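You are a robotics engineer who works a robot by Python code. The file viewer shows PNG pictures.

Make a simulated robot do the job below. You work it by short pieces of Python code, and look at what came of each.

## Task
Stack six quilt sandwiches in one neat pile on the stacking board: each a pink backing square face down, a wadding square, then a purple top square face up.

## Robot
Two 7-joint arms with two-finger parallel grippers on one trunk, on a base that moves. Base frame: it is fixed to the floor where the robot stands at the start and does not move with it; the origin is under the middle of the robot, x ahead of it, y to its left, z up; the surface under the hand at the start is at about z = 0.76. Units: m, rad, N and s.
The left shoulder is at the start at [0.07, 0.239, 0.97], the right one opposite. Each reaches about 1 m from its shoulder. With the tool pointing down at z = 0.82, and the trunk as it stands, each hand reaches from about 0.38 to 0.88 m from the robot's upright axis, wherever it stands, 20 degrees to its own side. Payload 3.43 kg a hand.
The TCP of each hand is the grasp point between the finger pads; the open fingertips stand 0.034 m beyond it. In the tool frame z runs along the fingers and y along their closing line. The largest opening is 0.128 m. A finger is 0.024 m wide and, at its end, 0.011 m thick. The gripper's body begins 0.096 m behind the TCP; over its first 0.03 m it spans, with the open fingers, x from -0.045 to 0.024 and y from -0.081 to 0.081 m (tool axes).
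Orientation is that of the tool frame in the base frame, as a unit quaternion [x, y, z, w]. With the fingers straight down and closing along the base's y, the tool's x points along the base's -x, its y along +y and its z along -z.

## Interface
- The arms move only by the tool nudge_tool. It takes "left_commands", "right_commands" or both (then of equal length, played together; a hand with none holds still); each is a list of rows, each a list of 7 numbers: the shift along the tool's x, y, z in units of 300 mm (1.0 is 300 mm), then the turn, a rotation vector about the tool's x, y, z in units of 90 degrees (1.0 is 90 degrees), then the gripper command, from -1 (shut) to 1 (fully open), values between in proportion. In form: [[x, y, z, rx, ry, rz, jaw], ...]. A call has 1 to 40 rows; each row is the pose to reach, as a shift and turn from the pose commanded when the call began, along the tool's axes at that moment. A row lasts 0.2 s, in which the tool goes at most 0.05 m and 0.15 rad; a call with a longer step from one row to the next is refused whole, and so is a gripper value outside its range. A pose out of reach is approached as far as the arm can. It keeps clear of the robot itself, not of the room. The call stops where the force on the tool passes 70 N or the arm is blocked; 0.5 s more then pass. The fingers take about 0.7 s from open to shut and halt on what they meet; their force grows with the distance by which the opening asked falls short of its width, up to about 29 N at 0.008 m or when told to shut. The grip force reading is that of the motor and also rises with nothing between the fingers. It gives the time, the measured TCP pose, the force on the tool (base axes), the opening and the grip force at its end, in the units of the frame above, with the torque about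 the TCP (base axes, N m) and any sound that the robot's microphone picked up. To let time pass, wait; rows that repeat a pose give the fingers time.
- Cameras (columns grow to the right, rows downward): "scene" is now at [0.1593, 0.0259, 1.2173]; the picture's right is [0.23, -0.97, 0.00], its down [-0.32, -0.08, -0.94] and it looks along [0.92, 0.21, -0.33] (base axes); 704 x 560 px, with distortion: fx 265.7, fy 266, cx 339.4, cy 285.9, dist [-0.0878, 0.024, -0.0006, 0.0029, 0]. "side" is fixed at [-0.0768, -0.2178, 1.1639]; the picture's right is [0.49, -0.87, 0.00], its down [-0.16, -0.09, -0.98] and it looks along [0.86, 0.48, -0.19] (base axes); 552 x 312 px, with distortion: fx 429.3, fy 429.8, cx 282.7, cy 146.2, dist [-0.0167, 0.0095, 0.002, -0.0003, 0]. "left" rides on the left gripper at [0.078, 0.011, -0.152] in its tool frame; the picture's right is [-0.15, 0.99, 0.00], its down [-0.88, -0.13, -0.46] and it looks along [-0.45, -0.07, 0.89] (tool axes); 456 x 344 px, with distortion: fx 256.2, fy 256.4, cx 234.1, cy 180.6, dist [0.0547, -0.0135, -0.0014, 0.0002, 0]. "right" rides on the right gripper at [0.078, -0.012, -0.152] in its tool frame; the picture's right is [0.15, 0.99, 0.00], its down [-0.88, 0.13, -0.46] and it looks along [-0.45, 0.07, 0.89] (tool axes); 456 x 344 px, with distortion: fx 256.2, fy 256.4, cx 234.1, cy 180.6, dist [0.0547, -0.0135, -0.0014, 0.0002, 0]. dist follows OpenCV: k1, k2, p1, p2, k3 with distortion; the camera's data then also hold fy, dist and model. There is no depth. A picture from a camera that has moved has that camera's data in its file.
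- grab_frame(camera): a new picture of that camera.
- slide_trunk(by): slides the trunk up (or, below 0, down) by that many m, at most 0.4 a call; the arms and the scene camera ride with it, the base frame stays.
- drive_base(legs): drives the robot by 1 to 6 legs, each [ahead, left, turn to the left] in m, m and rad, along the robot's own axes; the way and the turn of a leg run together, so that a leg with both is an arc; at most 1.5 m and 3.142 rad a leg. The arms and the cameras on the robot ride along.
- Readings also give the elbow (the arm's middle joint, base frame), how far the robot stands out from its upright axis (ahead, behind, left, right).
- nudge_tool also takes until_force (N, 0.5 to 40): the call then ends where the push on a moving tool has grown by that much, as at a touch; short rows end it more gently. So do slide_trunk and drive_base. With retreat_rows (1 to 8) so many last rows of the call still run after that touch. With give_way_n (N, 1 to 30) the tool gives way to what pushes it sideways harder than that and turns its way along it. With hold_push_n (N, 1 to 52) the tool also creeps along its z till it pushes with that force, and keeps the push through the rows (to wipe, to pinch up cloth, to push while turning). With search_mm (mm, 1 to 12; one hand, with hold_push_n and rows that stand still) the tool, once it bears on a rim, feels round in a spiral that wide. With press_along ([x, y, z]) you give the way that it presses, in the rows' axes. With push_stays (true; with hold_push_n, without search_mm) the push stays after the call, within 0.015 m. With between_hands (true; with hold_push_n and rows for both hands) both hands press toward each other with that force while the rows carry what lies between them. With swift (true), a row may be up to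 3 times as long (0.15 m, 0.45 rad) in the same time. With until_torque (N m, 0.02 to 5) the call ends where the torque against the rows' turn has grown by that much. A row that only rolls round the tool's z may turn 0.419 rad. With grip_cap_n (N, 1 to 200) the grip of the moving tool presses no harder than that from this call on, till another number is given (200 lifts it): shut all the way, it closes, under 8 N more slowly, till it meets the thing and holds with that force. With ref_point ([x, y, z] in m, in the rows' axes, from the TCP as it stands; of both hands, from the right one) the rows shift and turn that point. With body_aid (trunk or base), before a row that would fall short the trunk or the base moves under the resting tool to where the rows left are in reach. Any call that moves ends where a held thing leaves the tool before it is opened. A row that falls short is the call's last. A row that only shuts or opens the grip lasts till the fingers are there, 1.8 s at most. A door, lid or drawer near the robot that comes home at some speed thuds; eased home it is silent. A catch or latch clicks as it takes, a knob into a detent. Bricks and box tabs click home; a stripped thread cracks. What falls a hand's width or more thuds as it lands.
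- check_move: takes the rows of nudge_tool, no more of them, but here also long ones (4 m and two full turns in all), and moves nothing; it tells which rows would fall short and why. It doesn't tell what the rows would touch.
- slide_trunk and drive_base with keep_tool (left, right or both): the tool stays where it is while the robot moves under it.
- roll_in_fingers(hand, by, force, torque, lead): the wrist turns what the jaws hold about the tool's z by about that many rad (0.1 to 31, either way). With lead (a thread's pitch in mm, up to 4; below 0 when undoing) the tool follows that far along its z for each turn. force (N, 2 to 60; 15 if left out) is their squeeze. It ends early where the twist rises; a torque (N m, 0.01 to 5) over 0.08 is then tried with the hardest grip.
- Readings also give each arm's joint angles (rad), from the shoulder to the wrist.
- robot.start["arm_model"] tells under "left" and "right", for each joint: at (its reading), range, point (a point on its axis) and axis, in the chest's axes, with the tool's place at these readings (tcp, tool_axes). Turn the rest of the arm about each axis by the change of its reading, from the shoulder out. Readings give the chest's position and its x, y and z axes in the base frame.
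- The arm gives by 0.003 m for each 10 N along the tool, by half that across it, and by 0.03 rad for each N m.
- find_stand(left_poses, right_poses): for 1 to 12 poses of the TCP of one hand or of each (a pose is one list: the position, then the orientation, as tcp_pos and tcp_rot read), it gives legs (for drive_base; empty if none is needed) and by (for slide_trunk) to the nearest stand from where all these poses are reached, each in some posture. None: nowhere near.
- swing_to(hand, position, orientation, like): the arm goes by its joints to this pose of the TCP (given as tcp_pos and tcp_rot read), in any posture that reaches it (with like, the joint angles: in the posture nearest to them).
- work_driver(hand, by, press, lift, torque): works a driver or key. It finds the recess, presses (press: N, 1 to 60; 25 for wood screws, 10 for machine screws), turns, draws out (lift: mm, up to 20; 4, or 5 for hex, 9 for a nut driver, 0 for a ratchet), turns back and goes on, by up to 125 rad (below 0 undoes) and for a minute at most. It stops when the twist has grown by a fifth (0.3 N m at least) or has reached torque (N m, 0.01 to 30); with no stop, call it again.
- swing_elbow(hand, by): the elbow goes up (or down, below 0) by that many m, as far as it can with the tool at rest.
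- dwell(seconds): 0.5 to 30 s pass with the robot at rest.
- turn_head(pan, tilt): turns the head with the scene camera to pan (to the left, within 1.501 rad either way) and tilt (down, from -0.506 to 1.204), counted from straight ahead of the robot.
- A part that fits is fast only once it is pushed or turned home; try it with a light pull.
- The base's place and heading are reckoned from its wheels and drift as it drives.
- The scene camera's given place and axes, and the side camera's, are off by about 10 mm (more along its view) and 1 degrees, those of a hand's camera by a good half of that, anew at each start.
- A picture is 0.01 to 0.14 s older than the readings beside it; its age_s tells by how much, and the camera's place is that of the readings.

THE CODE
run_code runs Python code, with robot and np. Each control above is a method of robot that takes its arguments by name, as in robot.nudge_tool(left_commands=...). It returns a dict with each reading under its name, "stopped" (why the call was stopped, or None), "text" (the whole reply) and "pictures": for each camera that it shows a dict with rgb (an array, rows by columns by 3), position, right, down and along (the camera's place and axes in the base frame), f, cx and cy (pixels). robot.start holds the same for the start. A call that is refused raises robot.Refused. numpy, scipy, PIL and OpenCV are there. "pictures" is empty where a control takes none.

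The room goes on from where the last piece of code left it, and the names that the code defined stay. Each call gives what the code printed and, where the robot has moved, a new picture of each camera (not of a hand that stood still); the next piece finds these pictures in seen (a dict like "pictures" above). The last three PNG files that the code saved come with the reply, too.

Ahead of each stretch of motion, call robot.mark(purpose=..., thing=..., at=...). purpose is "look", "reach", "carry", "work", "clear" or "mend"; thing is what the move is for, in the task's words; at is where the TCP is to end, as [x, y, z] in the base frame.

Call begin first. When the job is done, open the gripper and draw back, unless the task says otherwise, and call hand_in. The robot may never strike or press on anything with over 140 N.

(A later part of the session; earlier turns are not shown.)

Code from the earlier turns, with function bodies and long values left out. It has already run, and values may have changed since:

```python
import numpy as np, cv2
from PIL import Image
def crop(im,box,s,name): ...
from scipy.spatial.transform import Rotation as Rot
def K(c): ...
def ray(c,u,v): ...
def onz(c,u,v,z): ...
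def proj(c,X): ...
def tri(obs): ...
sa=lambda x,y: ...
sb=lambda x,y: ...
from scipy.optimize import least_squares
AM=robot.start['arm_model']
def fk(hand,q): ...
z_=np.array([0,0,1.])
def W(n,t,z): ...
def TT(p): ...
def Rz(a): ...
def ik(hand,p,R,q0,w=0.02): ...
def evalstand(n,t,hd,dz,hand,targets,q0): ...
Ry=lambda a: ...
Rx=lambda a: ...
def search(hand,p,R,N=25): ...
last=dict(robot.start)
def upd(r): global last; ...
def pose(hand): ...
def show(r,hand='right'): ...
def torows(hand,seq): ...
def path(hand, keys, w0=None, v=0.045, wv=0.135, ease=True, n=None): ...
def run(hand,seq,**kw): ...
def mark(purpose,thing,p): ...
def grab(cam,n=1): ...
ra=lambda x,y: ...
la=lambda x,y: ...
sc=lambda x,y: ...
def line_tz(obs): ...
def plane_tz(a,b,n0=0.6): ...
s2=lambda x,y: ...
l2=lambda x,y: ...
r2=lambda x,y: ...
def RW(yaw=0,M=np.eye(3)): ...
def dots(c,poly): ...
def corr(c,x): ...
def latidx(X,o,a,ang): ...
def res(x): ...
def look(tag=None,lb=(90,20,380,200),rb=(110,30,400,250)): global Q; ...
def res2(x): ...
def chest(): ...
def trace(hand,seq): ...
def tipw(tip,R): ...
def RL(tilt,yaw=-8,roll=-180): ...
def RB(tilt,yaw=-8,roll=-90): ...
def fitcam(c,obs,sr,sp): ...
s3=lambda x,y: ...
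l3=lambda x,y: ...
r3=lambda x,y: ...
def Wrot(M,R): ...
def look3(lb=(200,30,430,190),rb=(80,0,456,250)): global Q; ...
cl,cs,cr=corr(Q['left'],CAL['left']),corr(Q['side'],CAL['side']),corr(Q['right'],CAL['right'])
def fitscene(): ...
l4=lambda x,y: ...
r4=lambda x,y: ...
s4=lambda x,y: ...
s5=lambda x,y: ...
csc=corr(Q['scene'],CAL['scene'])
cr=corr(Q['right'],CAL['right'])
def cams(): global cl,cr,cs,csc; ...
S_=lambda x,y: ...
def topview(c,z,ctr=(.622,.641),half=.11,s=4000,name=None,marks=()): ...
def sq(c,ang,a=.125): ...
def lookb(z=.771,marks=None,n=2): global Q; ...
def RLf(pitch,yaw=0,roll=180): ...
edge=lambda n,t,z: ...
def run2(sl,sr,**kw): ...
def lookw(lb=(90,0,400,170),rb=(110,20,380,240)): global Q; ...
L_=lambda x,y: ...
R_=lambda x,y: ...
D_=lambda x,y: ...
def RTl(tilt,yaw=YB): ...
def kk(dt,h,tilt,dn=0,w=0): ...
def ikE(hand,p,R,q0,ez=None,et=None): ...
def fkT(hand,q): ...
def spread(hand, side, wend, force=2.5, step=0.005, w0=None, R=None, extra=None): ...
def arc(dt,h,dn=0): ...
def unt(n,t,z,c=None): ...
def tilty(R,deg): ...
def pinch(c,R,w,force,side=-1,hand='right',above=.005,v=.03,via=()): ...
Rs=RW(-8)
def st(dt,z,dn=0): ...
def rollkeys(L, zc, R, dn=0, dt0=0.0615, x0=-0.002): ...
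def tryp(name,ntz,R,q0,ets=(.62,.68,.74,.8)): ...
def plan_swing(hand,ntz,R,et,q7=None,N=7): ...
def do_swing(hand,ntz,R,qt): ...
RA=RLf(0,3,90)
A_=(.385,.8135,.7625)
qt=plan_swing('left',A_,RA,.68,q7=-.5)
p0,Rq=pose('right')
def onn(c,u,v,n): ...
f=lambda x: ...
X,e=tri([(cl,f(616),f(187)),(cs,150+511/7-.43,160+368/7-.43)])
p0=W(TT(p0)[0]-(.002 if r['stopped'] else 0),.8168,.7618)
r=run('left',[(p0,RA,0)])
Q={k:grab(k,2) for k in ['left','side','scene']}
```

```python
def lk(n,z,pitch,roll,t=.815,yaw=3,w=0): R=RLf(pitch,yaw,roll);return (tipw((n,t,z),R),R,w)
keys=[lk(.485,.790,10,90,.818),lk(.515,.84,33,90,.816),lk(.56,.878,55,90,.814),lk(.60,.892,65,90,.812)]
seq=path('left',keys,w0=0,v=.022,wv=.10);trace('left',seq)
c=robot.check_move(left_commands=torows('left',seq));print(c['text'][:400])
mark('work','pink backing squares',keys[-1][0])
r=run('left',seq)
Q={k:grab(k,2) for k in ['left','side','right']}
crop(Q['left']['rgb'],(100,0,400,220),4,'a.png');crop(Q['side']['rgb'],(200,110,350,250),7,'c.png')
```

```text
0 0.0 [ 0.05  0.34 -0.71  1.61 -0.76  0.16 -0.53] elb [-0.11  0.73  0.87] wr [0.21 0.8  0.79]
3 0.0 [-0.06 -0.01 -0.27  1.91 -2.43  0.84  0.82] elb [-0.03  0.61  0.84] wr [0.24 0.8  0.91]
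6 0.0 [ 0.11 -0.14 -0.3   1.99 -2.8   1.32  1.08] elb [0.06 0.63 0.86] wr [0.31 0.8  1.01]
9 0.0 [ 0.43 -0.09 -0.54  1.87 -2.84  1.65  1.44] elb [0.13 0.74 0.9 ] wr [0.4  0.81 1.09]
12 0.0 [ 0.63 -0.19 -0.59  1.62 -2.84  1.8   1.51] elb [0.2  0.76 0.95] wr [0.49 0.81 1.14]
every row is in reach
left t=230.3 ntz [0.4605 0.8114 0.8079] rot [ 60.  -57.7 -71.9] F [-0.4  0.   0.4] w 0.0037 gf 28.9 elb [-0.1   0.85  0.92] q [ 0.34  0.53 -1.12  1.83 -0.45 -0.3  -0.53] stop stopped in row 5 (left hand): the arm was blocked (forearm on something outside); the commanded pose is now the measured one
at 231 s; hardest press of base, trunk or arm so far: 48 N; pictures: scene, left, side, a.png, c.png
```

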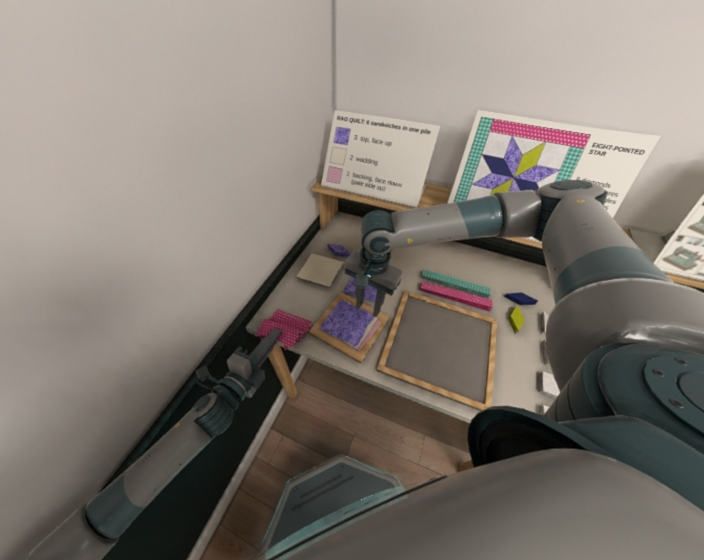

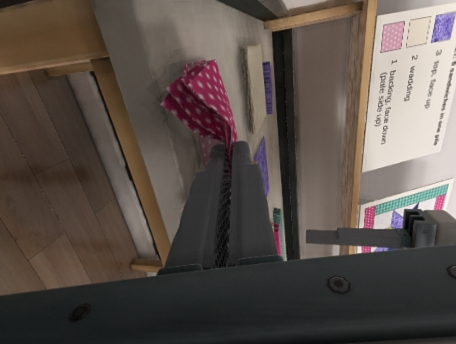

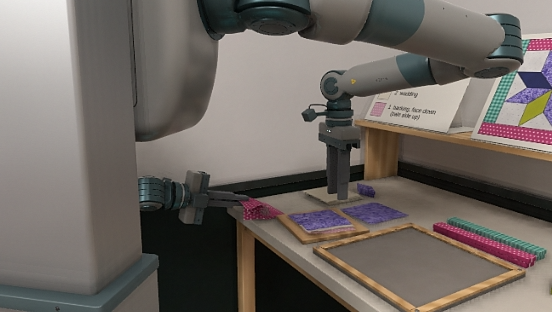

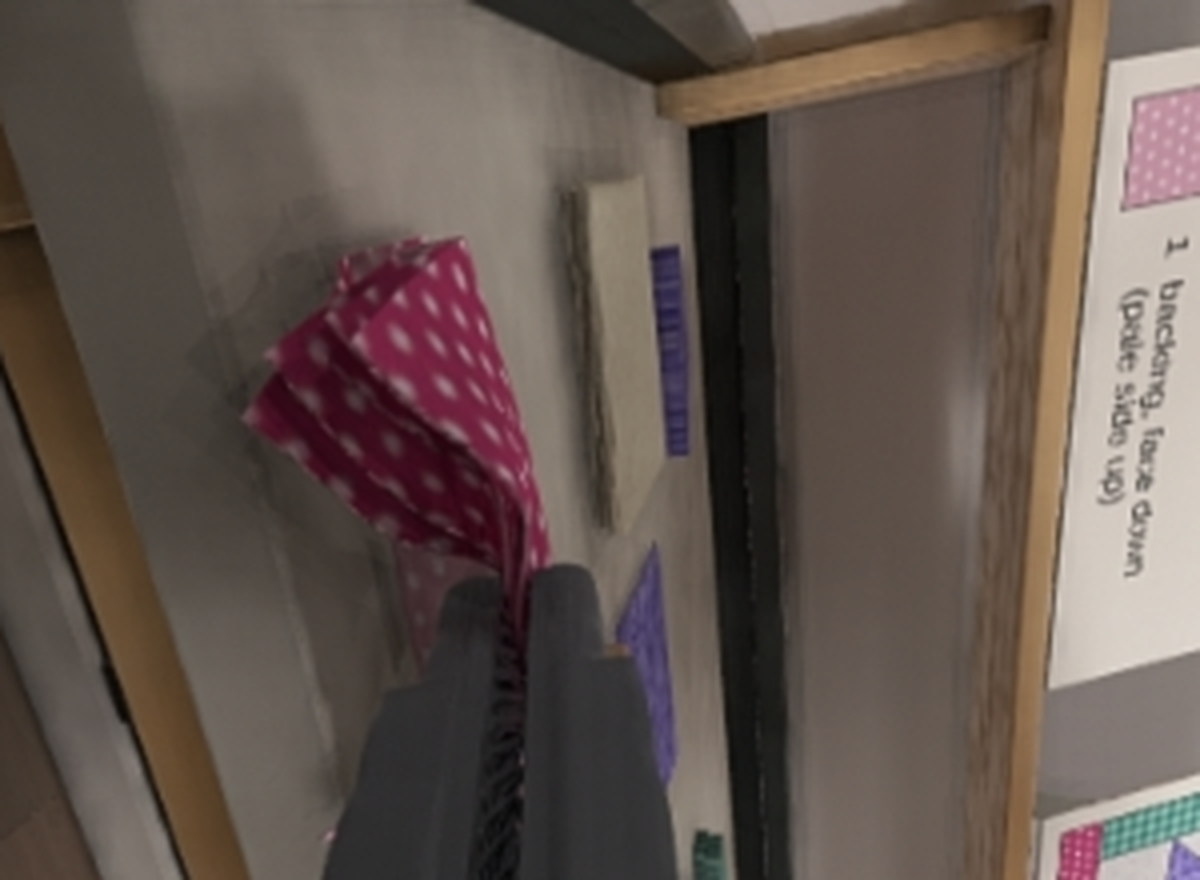

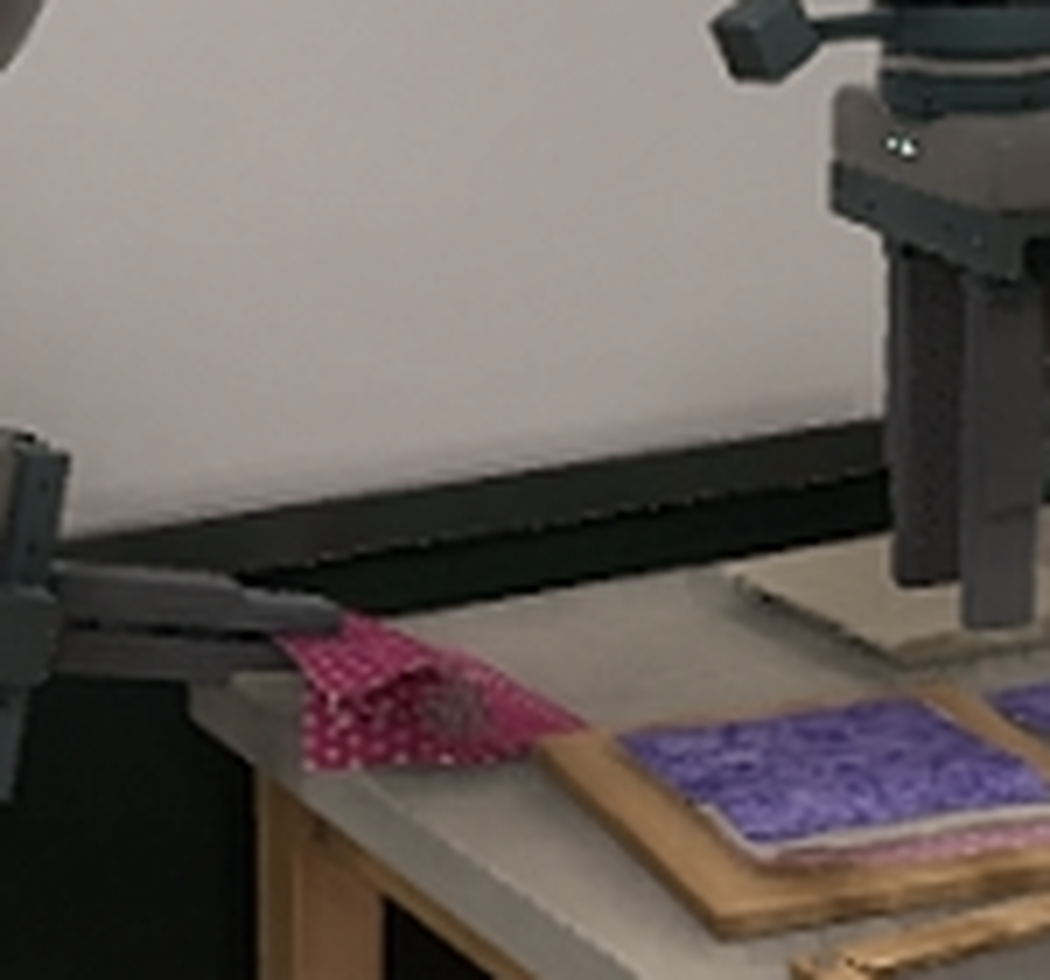

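```python
print(r['text'][:300]);print([ (k,v) for k,v in r.items() if 'leant' in k or 'press' in k or 'sound' in k])
for yaw in [3,8]:
  for (n,z,p) in [(.585,.892,62)]:
    k=lk(n,z,p,90,t=.805,yaw=yaw);print(yaw,n,z,p)
    qt=plan_swing('left',TT(k[0]),k[1],.70,q7=None,N=9)
    q0=np.array(last['left_joint angles']);qs=np.array([.5,-.3,-.4,1.6,.1,-1.75,-1.9])
    qt,e=ikE('left',k[0],k[1],qs,et=.70);print('alt',e,qt.round(2))
    for s in np.linspace(0,1,9):
        a,b,pp=fkT('left',q0+(qt-q0)*s);cam=a+b@np.array([.078,.011,-.152])
        print('tip',(a+.034*b[:,2]).round(3),'z',b[:,2].round(2),'x',b[:,0].round(2),'cam',cam.round(3),'elb',pp[3].round(2),'wr',pp[5].round(2))
```

```text
time_s: 230.3
left_tcp_pos: [0.8205, 0.4441, 0.8079]
left_tcp_rot: [0.673, 0.404, 0.311, 0.536]
left_force: [-0.3, 0.2, 0.4]
left_torque: [0.0, -0.02, -0.03]
left_width: 0.0037
left_gripper_force: 28.9
left_joint angles: [0.344, 0.532, -1.124, 1.829, -0.45, -0.302, -0.532]
left_elbow: [0.364, 0.7753
[('the left forearm leant on something, up to 91 N', ''), ('hardest press of base, trunk or arm so far', '48 N')]
3 0.585 0.892 62
err 0.0 [ 0.51 -0.29 -0.44  1.72  0.13 -1.83 -1.81]
tip [0.493 0.811 0.804] pitch 13 cam [0.31  0.879 0.857] elb [-0.1   0.85  0.92] wr [0.23 0.8  0.87]
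tip [0.531 0.858 0.83 ] pitch 14 cam [0.342 0.891 0.891] elb [-0.06  0.83  0.9 ] wr [0.28 0.8  0.9 ]
tip [0.556 0.894 0.85 ] pitch 17 cam [0.368 0.9   0.923] elb [-0.02  0.82  0.9 ] wr [0.32 0.8  0.93]
tip [0.572 0.917 0.861] pitch 22 cam [0.392 0.905 0.953] elb [0.02 0.8  0.89] wr [0.35 0.8  0.96]
tip [0.581 0.925 0.867] pitch 29 cam [0.415 0.906 0.981] elb [0.06 0.79 0.89] wr [0.38 0.8  1.  ]
tip [0.586 0.917 0.869] pitch 37 cam [0.437 0.906 1.005] elb [0.1  0.77 0.9 ] wr [0.41 0.8  1.03]
tip [0.589 0.892 0.872] pitch 46 cam [0.459 0.901 1.026] elb [0.14 0.75 0.9 ] wr [0.43 0.8  1.07]
tip [0.589 0.854 0.878] pitch 55 cam [0.481 0.893 1.045] elb [0.17 0.72 0.92] wr [0.44 0.8  1.1 ]
tip [0.585 0.805 0.892] pitch 62 cam [0.503 0.879 1.061] elb [0.2  0.7  0.93] wr [0.46 0.8  1.13]
alt 9.204097905639651e-07 [ 0.51 -0.29 -0.44  1.72  0.13 -1.83 -1.82]
tip [0.493 0.811 0.804] z [ 0.97  0.06 -0.23] x [-0.06  1.   -0.01] cam [0.31  0.879 0.857] elb [-0.1   0.85  0.92] wr [0.23 0.8  0.87]
tip [0.531 0.858 0.83 ] z [ 0.94  0.23 -0.24] x [-0.22  0.97  0.07] cam [0.342 0.891 0.891] elb [-0.06  0.83  0.9 ] wr [0.28 0.8  0.9 ]
tip [0.556 0.894 0.85 ] z [ 0.89  0.36 -0.29] x [-0.34  0.93  0.12] cam [0.368 0.9   0.923] elb [-0.02  0.82  0.9 ] wr [0.32 0.8  0.93]
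tip [0.572 0.917 0.861] z [ 0.81  0.45 -0.37] x [-0.42  0.89  0.16] cam [0.392 0.905 0.953] elb [0.02 0.8  0.89] wr [0.35 0.8  0.96]
tip [0.581 0.925 0.867] z [ 0.74  0.47 -0.48] x [-0.44  0.88  0.18] cam [0.415 0.906 0.981] elb [0.06 0.79 0.89] wr [0.38 0.8  1.  ]
tip [0.586 0.917 0.869] z [ 0.66  0.44 -0.61] x [-0.42  0.89  0.19] cam [0.437 0.906 1.005] elb [0.1  0.77 0.9 ] wr [0.41 0.8  1.03]
tip [0.589 0.892 0.872] z [ 0.6   0.35 -0.72] x [-0.34  0.93  0.16] cam [0.459 0.901 1.026] elb [0.14 0.75 0.9 ] wr [0.43 0.8  1.07]
tip [0.589 0.854 0.878] z [ 0.53  0.2  -0.82] x [-0.22  0.97  0.1 ] cam [0.481 0.893 1.045] elb [0.17 0.72 0.92] wr [0.44 0.8  1.1 ]
tip [0.585 0.805 0.892] z [ 0.47  0.02 -0.88] x [-0.05  1.   -0.  ] cam [0.503 0.879 1.061] elb [0.2  0.7  0.93] wr [0.46 0.8  1.13]
8 0.585 0.892 62
err 0.0 [ 0.5  -0.28 -0.48  1.73  0.1  -1.82 -1.71]
tip [0.493 0.811 0.804] pitch 13 cam [0.31  0.879 0.857] elb [-0.1   0.85  0.92] wr [0.23 0.8  0.87]
tip [0.531 0.855 0.83 ] pitch 14 cam [0.341 0.89  0.89 ] elb [-0.06  0.83  0.9 ] wr [0.28 0.8  0.89]
tip [0.556 0.89  0.849] pitch 17 cam [0.368 0.897 0.921] elb [-0.02  0.82  0.9 ] wr [0.32 0.79 0.93]
tip [0.572 0.912 0.861] pitch 22 cam [0.391 0.9   0.95 ] elb [0.02 0.8  0.89] wr [0.35 0.79 0.96]
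tip [0.581 0.92  0.867] pitch 28 cam [0.413 0.901 0.977] elb [0.06 0.79 0.89] wr [0.38 0.79 1.  ]
tip [0.587 0.912 0.87 ] pitch 37 cam [0.434 0.899 1.002] elb [0.1  0.77 0.9 ] wr [0.41 0.79 1.03]
tip [0.589 0.889 0.873] pitch 46 cam [0.455 0.894 1.024] elb [0.13 0.75 0.9 ] wr [0.43 0.79 1.07]
tip [0.589 0.852 0.879] pitch 54 cam [0.476 0.885 1.044] elb [0.17 0.72 0.92] wr [0.45 0.79 1.1 ]
tip [0.585 0.805 0.892] pitch 62 cam [0.497 0.871 1.061] elb [0.2  0.7  0.93] wr [0.46 0.79 1.13]
alt 1.5555846725792162e-06 [ 0.5  -0.28 -0.48  1.73  0.1  -1.82 -1.71]
tip [0.493 0.811 0.804] z [ 0.97  0.06 -0.23] x [-0.06  1.   -0.01] cam [0.31  0.879 0.857] elb [-0.1   0.85  0.92] wr [0.23 0.8  0.87]
tip [0.531 0.855 0.83 ] z [ 0.94  0.22 -0.24] x [-0.22  0.97  0.06] cam [0.341 0.89  0.89 ] elb [-0.06  0.83  0.9 ] wr [0.28 0.8  0.89]
tip [0.556 0.89  0.849] z [ 0.89  0.36 -0.29] x [-0.34  0.93  0.11] cam [0.368 0.897 0.921] elb [-0.02  0.82  0.9 ] wr [0.32 0.79 0.93]
tip [0.572 0.912 0.861] z [ 0.82  0.44 -0.37] x [-0.42  0.9   0.14] cam [0.391 0.9   0.95 ] elb [0.02 0.8  0.89] wr [0.35 0.79 0.96]
tip [0.581 0.92  0.867] z [ 0.74  0.47 -0.48] x [-0.46  0.87  0.16] cam [0.413 0.901 0.977] elb [0.06 0.79 0.89] wr [0.38 0.79 1.  ]
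tip [0.587 0.912 0.87 ] z [ 0.67  0.45 -0.6 ] x [-0.45  0.88  0.16] cam [0.434 0.899 1.002] elb [0.1  0.77 0.9 ] wr [0.41 0.79 1.03]
tip [0.589 0.889 0.873] z [ 0.6   0.37 -0.71] x [-0.39  0.91  0.14] cam [0.455 0.894 1.024] elb [0.13 0.75 0.9 ] wr [0.43 0.79 1.07]
tip [0.589 0.852 0.879] z [ 0.53  0.23 -0.81] x [-0.29  0.95  0.09] cam [0.476 0.885 1.044] elb [0.17 0.72 0.92] wr [0.45 0.79 1.1 ]
tip [0.585 0.805 0.892] z [ 0.46  0.07 -0.88] x [-0.14  0.99 -0.  ] cam [0.497 0.871 1.061] elb [0.2  0.7  0.93] wr [0.46 0.79 1.13]
at 231 s; hardest press of base, trunk or arm so far: 48 N; pictures: none, as the robot has not moved
```

```python
def plan_chain(hand,ks,verbose=True):
    q0=np.array(last[hand+'_joint angles']);out=[]
    for k,et,qs in ks:
        s0=q0.copy()
        for i,v in (qs or {}).items(): s0[i]=v
        qt,e=ikE(hand,k[0],k[1],s0,et=et);print('--',round(e,4),qt.round(2))
        for s in np.linspace(0,1,5)[1:]:
            a,b,pp=fkT(hand,q0+(qt-q0)*s);cam=a+b@np.array([.078,.011,-.152])
            if verbose: print('tip',(a+.034*b[:,2]).round(3),'z',b[:,2].round(2),'x',b[:,0].round(2),'cam',cam.round(3),'elb',pp[3].round(2))
        out.append((k,qt));q0=qt
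    return out
ch=plan_chain('left',[(lk(.515,.845,31,90,t=.803),.77,{4:.3,6:-1.5}),(lk(.585,.892,62,90,t=.800),.72,None)])
```

```text
-- 0.0 [ 0.24  0.27 -0.72  2.01  0.37 -0.97 -1.54]
tip [0.51  0.834 0.823] z [ 0.95  0.16 -0.27] x [-0.16  0.99  0.01] cam [0.323 0.881 0.885] elb [-0.08  0.83  0.9 ]
tip [0.517 0.841 0.832] z [ 0.92  0.2  -0.35] x [-0.2   0.98  0.02] cam [0.334 0.881 0.909] elb [-0.07  0.81  0.89]
tip [0.518 0.83  0.837] z [ 0.88  0.15 -0.44] x [-0.17  0.99  0.02] cam [0.346 0.879 0.93 ] elb [-0.05  0.79  0.88]
tip [0.515 0.803 0.845] z [ 0.86  0.04 -0.52] x [-0.05  1.   -0.  ] cam [0.357 0.873 0.95 ] elb [-0.03  0.77  0.87]
-- 0.0 [ 0.53 -0.24 -0.51  1.73  0.2  -1.82 -1.73]
tip [0.543 0.822 0.847] z [ 0.78  0.09 -0.62] x [-0.08  1.    0.03] cam [0.398 0.884 0.973] elb [0.03 0.76 0.88]
tip [0.564 0.829 0.855] z [ 0.69  0.1  -0.72] x [-0.1   0.99  0.04] cam [0.436 0.888 1.   ] elb [0.09 0.75 0.89]
tip [0.578 0.821 0.87 ] z [ 0.59  0.08 -0.81] x [-0.09  1.    0.03] cam [0.471 0.885 1.029] elb [0.14 0.74 0.91]
tip [0.585 0.8   0.892] z [ 0.47  0.02 -0.88] x [-0.05  1.   -0.  ] cam [0.503 0.874 1.061] elb [0.2  0.72 0.93]
at 231 s; hardest press of base, trunk or arm so far: 48 N; pictures: none, as the robot has not moved
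```

```python
def do_chain(hand,ch):
    for k,qt in ch:
        r=upd(robot.swing_to(hand=hand,position=k[0].tolist(),orientation=Rot.from_matrix(k[1]).as_quat().tolist(),like=qt.tolist()));show(r,hand)
        if r['stopped'] or np.abs(np.array(r[hand+'_joint angles'])-qt).max()>.3: print('OFF PLAN');break
    return r
mark('work','pink backing squares',ch[-1][0][0])
r=do_chain('left',ch)
Q={k:grab(k,2) for k in ['left','side','right']}
crop(Q['left']['rgb'],(100,0,400,220),4,'a.png');crop(Q['side']['rgb'],(200,110,350,250),7,'c.png')
```

```text
left t=232.7 ntz [0.4855 0.8014 0.861 ] rot [ 47.  -44.5 -78.4] F [ 0.1 -1.  -1.3] w 0.0037 gf 28.7 elb [-0.04  0.78  0.88] q [ 0.26  0.29 -0.75  2.02  0.35 -0.95 -1.49] stop None
left t=235.6 ntz [0.5693 0.7985 0.9221] rot [ 22.5 -21.1 -85. ] F [-0.1  0.  -0.4] w 0.0037 gf 29.0 elb [0.17 0.82 0.96] q [ 0.69 -0.02 -0.79  1.74  0.47 -1.71 -1.4 ] stop None
OFF PLAN
at 236 s; hardest press of base, trunk or arm so far: 48 N; pictures: scene, left, side, a.png, c.png
```

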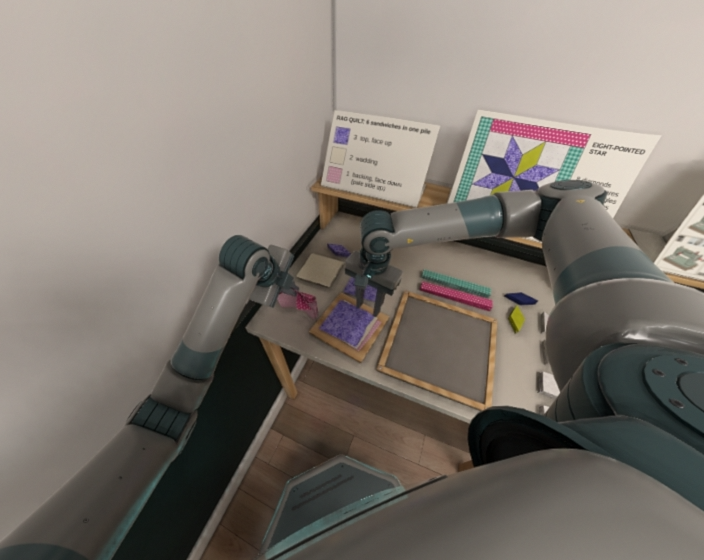

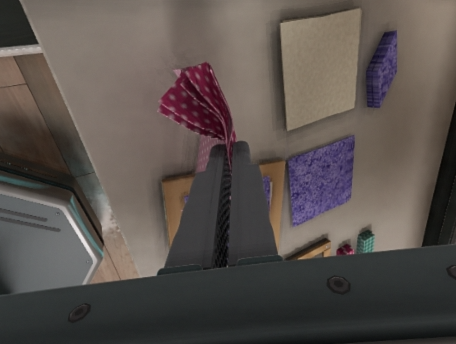

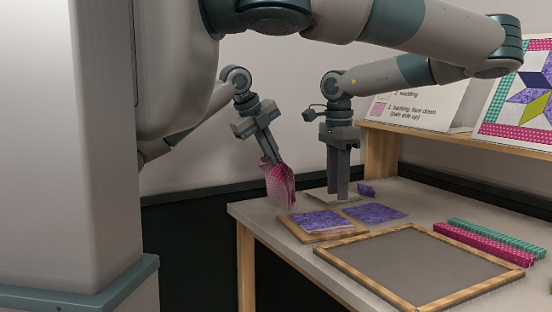

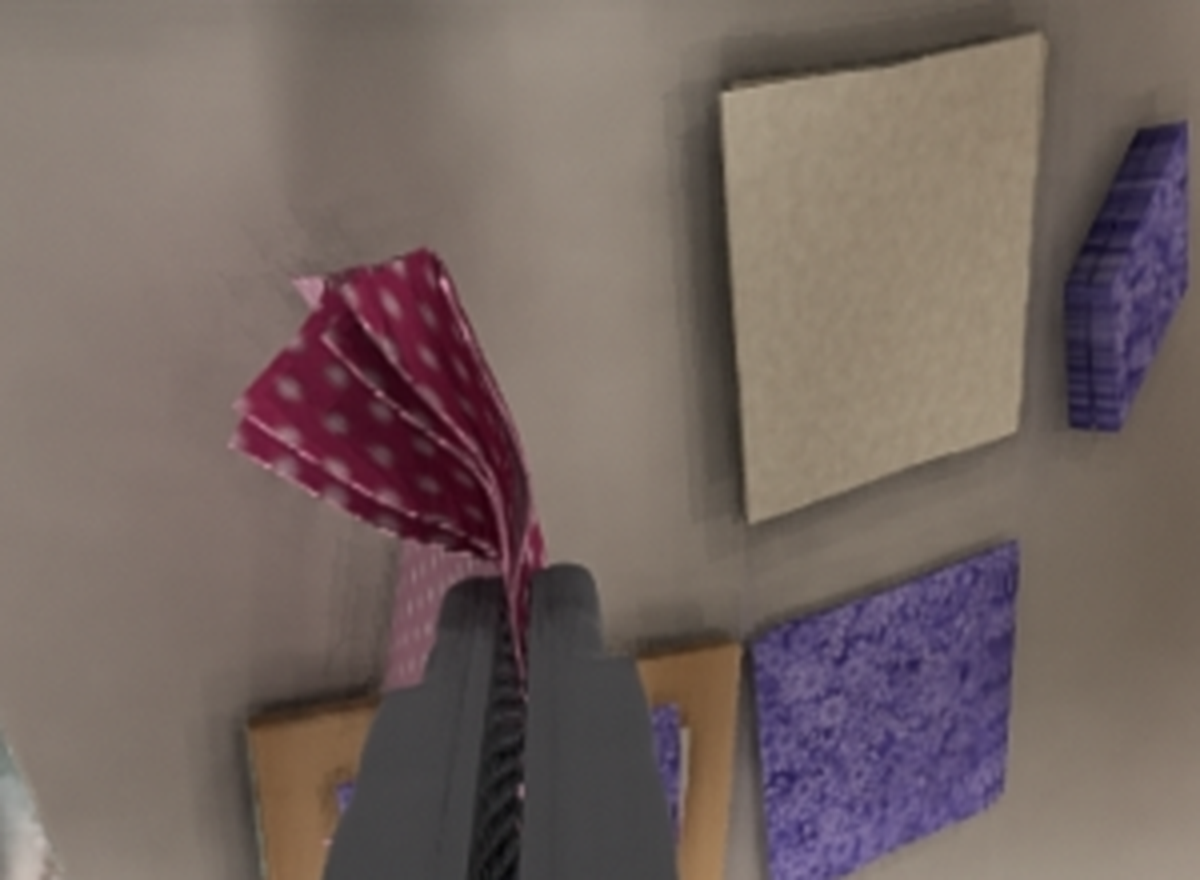

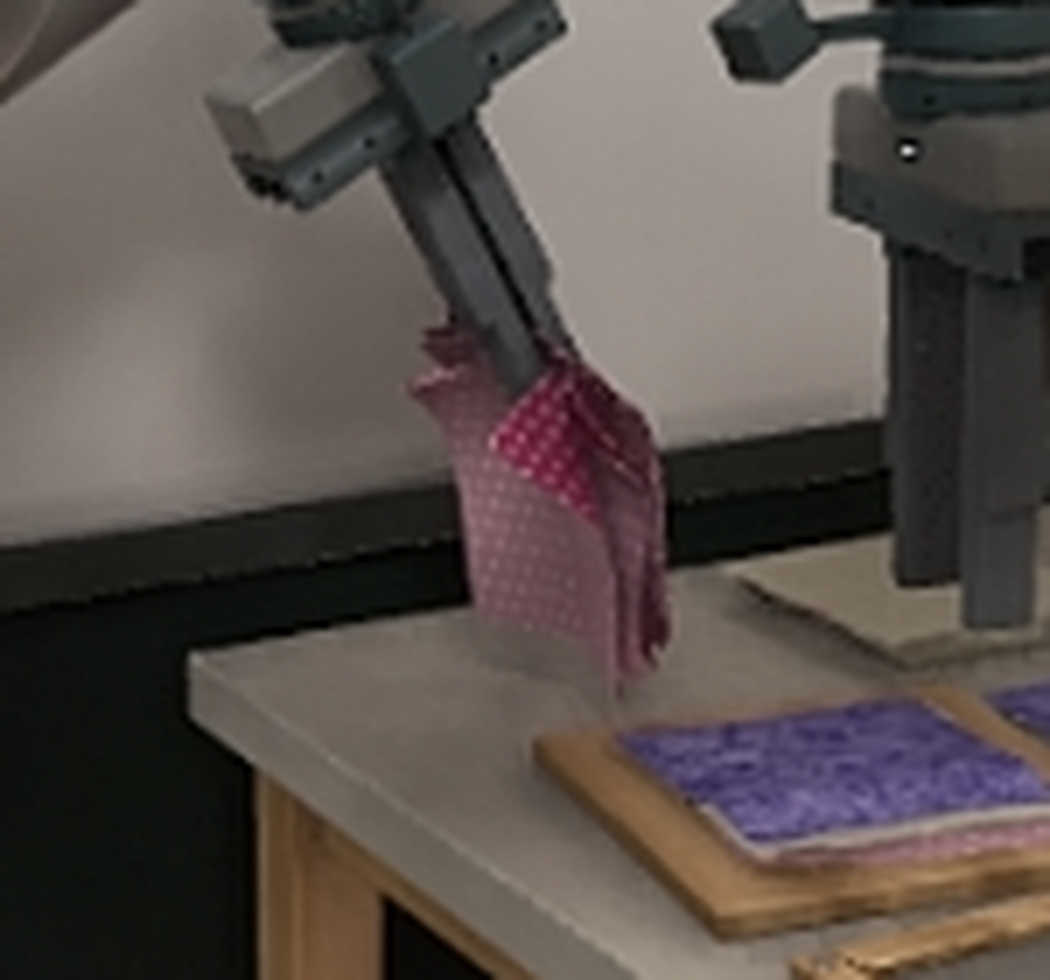

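```python
ch=plan_chain('left',[(lk(.690,.895,48,-90,t=.795,yaw=0),.74,{6:1.5}),(lk(.605,.838,36,-90,t=.812,yaw=0),.74,None),(lk(.535,.779,22,-90,t=.818,yaw=0),.74,None)])
```

```text
-- 0.0 [ 0.6  -0.23 -0.6   1.5   0.31 -1.39  1.43]
tip [0.615 0.798 0.899] z [ 0.53  0.02 -0.85] x [-0.63  0.68 -0.38] cam [0.473 0.856 1.031] elb [0.18 0.8  0.96]
tip [0.642 0.797 0.9  ] z [ 0.58  0.01 -0.81] x [-0.81 -0.02 -0.58] cam [0.47  0.805 1.005] elb [0.19 0.78 0.95]
tip [0.667 0.796 0.898] z [ 0.63  0.   -0.78] x [-0.54 -0.72 -0.44] cam [0.502 0.748 1.003] elb [0.2  0.76 0.95]
tip [0.69  0.795 0.895] z [ 0.67  0.   -0.74] x [ 0. -1.  0.] cam [0.557 0.717 1.026] elb [0.21 0.74 0.95]
-- 0.0 [ 0.35  0.01 -0.61  1.74  0.42 -1.09  1.36]
tip [0.672 0.803 0.877] z [ 0.71 -0.   -0.71] x [ 0. -1.  0.] cam [0.533 0.725 1.001] elb [0.18 0.74 0.93]
tip [0.652 0.809 0.862] z [ 0.75 -0.   -0.67] x [ 0. -1.  0.] cam [0.506 0.731 0.978] elb [0.15 0.74 0.91]
tip [0.629 0.812 0.849] z [ 0.78 -0.   -0.63] x [ 0. -1.  0.] cam [0.478 0.734 0.957] elb [0.11 0.74 0.89]
tip [0.605 0.812 0.838] z [ 0.81  0.   -0.59] x [ 0. -1.  0.] cam [0.448 0.734 0.938] elb [0.08 0.74 0.88]
-- 0.0 [ 0.16  0.24 -0.65  1.73  0.65 -0.57  1.19]
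tip [0.592 0.812 0.821] z [ 0.84 -0.01 -0.54] x [-0.01 -1.    0.  ] cam [0.428 0.736 0.911] elb [0.05 0.74 0.87]
tip [0.576 0.813 0.805] z [ 0.88 -0.02 -0.48] x [-0.02 -1.    0.  ] cam [0.406 0.738 0.885] elb [0.02 0.74 0.87]
tip [0.557 0.814 0.791] z [ 0.9  -0.01 -0.43] x [-0.02 -1.    0.  ] cam [0.383 0.739 0.861] elb [-0.01  0.74  0.86]
tip [0.535 0.818 0.779] z [ 0.93  0.   -0.37] x [ 0. -1.  0.] cam [0.358 0.74  0.838] elb [-0.04  0.74  0.86]
at 236 s; hardest press of base, trunk or arm so far: 48 N; pictures: none, as the robot has not moved
```

```python
def ikq(hand,p,R,q0,j,val):
    Rc_,pc_=chest();lo,hi=np.array(AM[hand]['range']).T;pl,Rl_=Rc_.T@(p-pc_),Rc_.T@R
    def f(q):
        a,b,pp=fk(hand,q);return np.r_[(a-pl)*10,Rot.from_matrix(b@Rl_.T).as_rotvec()*2,0.003*(q-q0),q[j]-val]
    r=least_squares(f,np.clip(q0,lo+.03,hi-.03),bounds=(lo+.02,hi-.02));return r.x,np.linalg.norm(r.fun[:6])
q0=np.array([.6,-.1,-.6,1.6,.3,-1.4,1.5])
for n,t,z,p,yw in [(.69,.795,.895,48,0),(.66,.80,.895,48,0),(.64,.80,.895,45,0),(.66,.80,.895,40,0),(.66,.80,.895,45,10),(.62,.80,.895,50,0)]:
    k=lk(n,z,p,-90,t=t,yaw=yw);q,e=ikq('left',k[0],k[1],q0,1,0.0);print(n,t,p,yw,round(e,4),q.round(2),fkT('left',q)[2][3].round(3))
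```

```text
0.69 0.795 48 0 0.0 [ 0.84 -0.   -1.01  1.5   0.57 -1.21  1.82] [0.19  0.852 1.001]
0.66 0.8 48 0 0.0 [ 0.72 -0.   -0.87  1.61  0.5  -1.32  1.71] [0.168 0.83  0.967]
0.64 0.8 45 0 0.0 [ 0.61 -0.   -0.78  1.7   0.44 -1.33  1.63] [0.145 0.806 0.937]
0.66 0.8 40 0 0.0 [ 0.6  -0.   -0.79  1.67  0.43 -1.19  1.62] [0.143 0.802 0.934]
0.66 0.8 45 10 0.0 [ 0.7  -0.   -0.94  1.66  0.32 -1.31  1.95] [0.164 0.823 0.959]
0.62 0.8 50 0 0.0 [ 0.63 -0.   -0.77  1.73  0.46 -1.45  1.65] [0.149 0.81  0.942]
at 236 s; hardest press of base, trunk or arm so far: 48 N; pictures: none, as the robot has not moved
```

```python
k=lk(.643,.893,43,-90,t=.795,yaw=0);q,e=ikq('left',k[0],k[1],q0,1,0.0);et=fkT('left',q)[2][3][1];print(et)
ch=plan_chain('left',[(k,et,{6:1.6})])
mark('work','pink backing squares',k[0])
r=do_chain('left',ch)
Q={k:grab(k,2) for k in ['left','side','right']}
crop(Q['left']['rgb'],(100,0,400,220),4,'a.png');crop(Q['side']['rgb'],(200,110,350,250),7,'c.png');crop(grab('scene',2)['rgb'],(250,240,370,360),8,'b.png')
```

```text
0.7997404664134473
-- 0.0 [ 0.59 -0.   -0.78  1.71  0.43 -1.28  1.63]
tip [0.602 0.798 0.894] z [ 0.54  0.02 -0.84] x [-0.62  0.68 -0.39] cam [0.458 0.855 1.024] elb [0.16 0.81 0.95]
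tip [0.617 0.796 0.892] z [ 0.61  0.01 -0.79] x [-0.79 -0.02 -0.61] cam [0.441 0.803 0.992] elb [0.15 0.81 0.94]
tip [0.631 0.795 0.892] z [ 0.67  0.   -0.74] x [-0.51 -0.72 -0.47] cam [0.459 0.747 0.987] elb [0.15 0.8  0.94]
tip [0.643 0.795 0.893] z [ 0.73  0.   -0.68] x [ 0. -1.  0.] cam [0.499 0.717 1.012] elb [0.14 0.8  0.93]
left t=240.4 ntz [0.6201 0.7941 0.9159] rot [-36.6 -36.7  84.5] F [ 0.8  0.8 -0.3] w 0.0037 gf 28.2 elb [0.13 0.83 0.94] q [ 0.65  0.06 -0.87  1.72  0.46 -1.25  1.73] stop None
at 240 s; hardest press of base, trunk or arm so far: 48 N; pictures: scene, left, side, a.png, c.png, b.png
```

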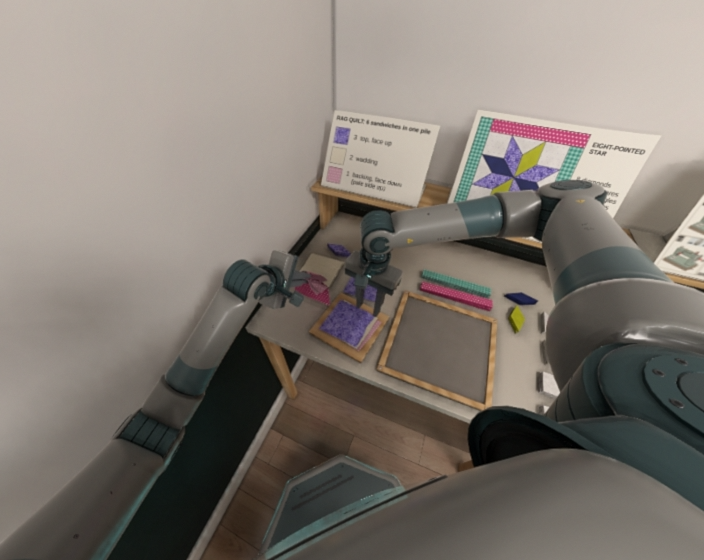

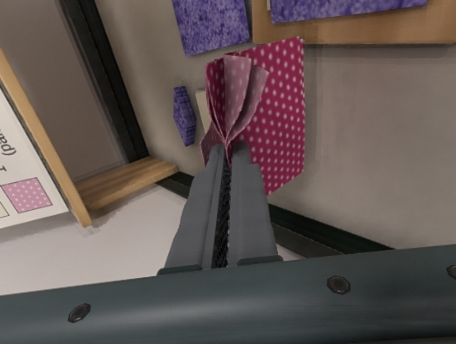

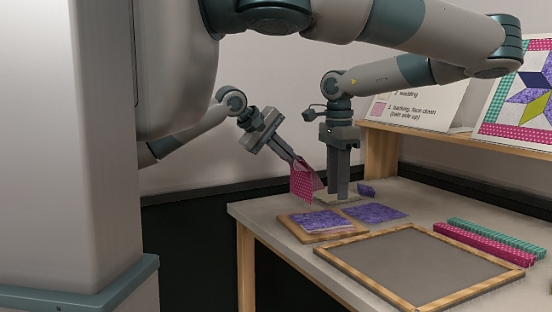

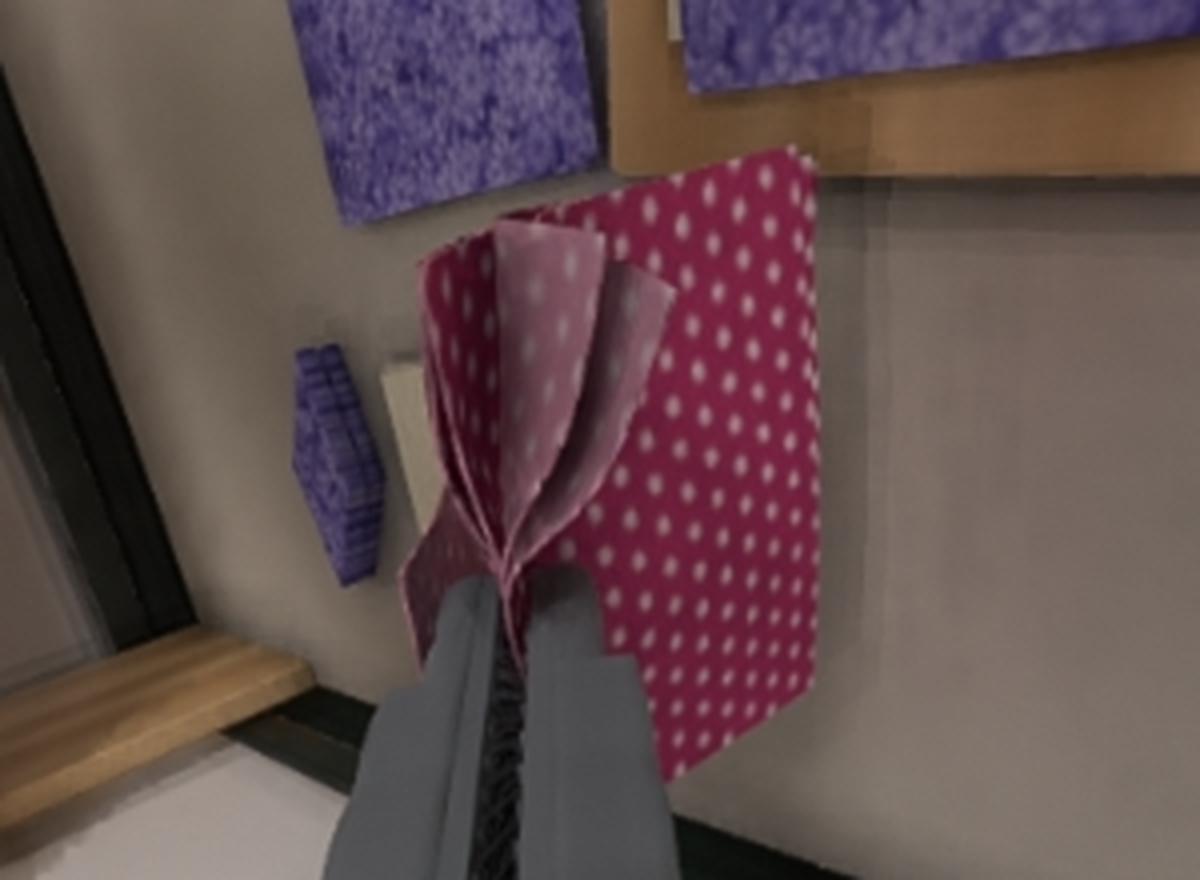

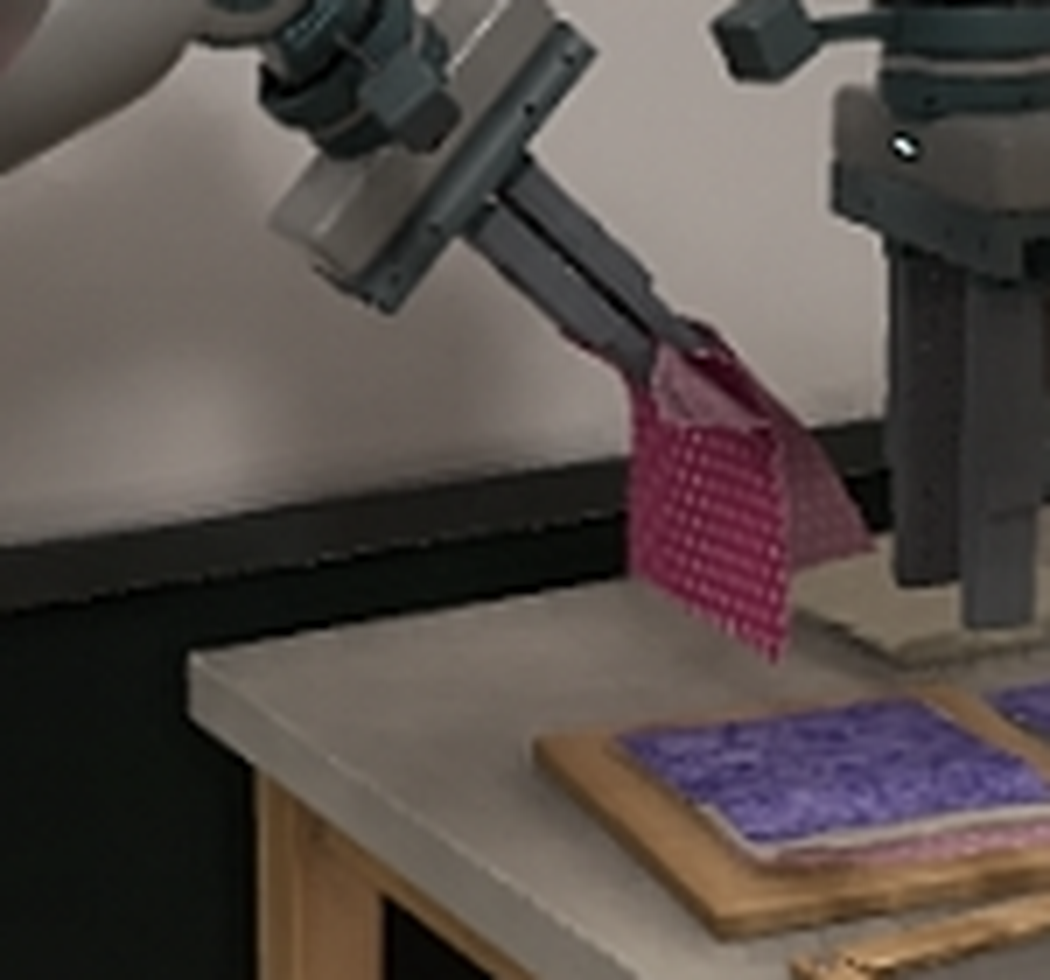

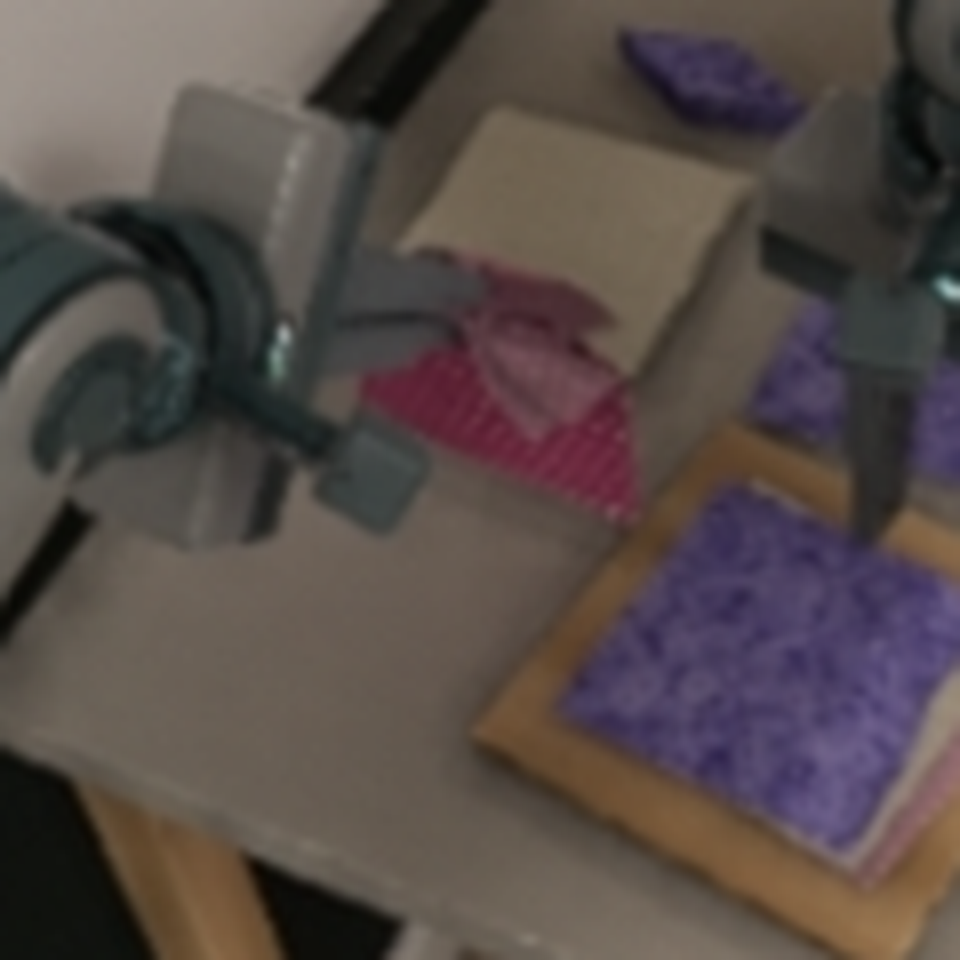

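```python
Q['scene']=grab('scene',3);cams()
def t2(s,c):
    X,e=tri([(cs,200+s[0]/7-.43,110+s[1]/7-.43),(csc,250+c[0]/8-.44,240+c[1]/8-.44)]);return TT(X).round(3),e
print('wing',t2((875,548),(612,322)));print('bottom right',t2((778,662),(640,524)));print('top right corner',t2((665,415),(540,438)))
Image.fromarray(Q['right']['rgb']).resize((456*2,344*2),Image.LANCZOS).save('a.png')
crop(grab('side',6)['rgb'],(280,145,335,212),16,'b.png');crop(grab('left',3)['rgb'],(180,30,320,200),7,'c.png')
```

```text
wing (array([0.723, 0.77 , 0.812]), [0.0004, 0.0004])
bottom right (array([0.647, 0.723, 0.791]), [0.002, 0.002])
top right corner (array([0.603, 0.735, 0.892]), [0.0003, 0.0003])
at 240 s; hardest press of base, trunk or arm so far: 48 N; pictures: a.png, b.png, c.png
```

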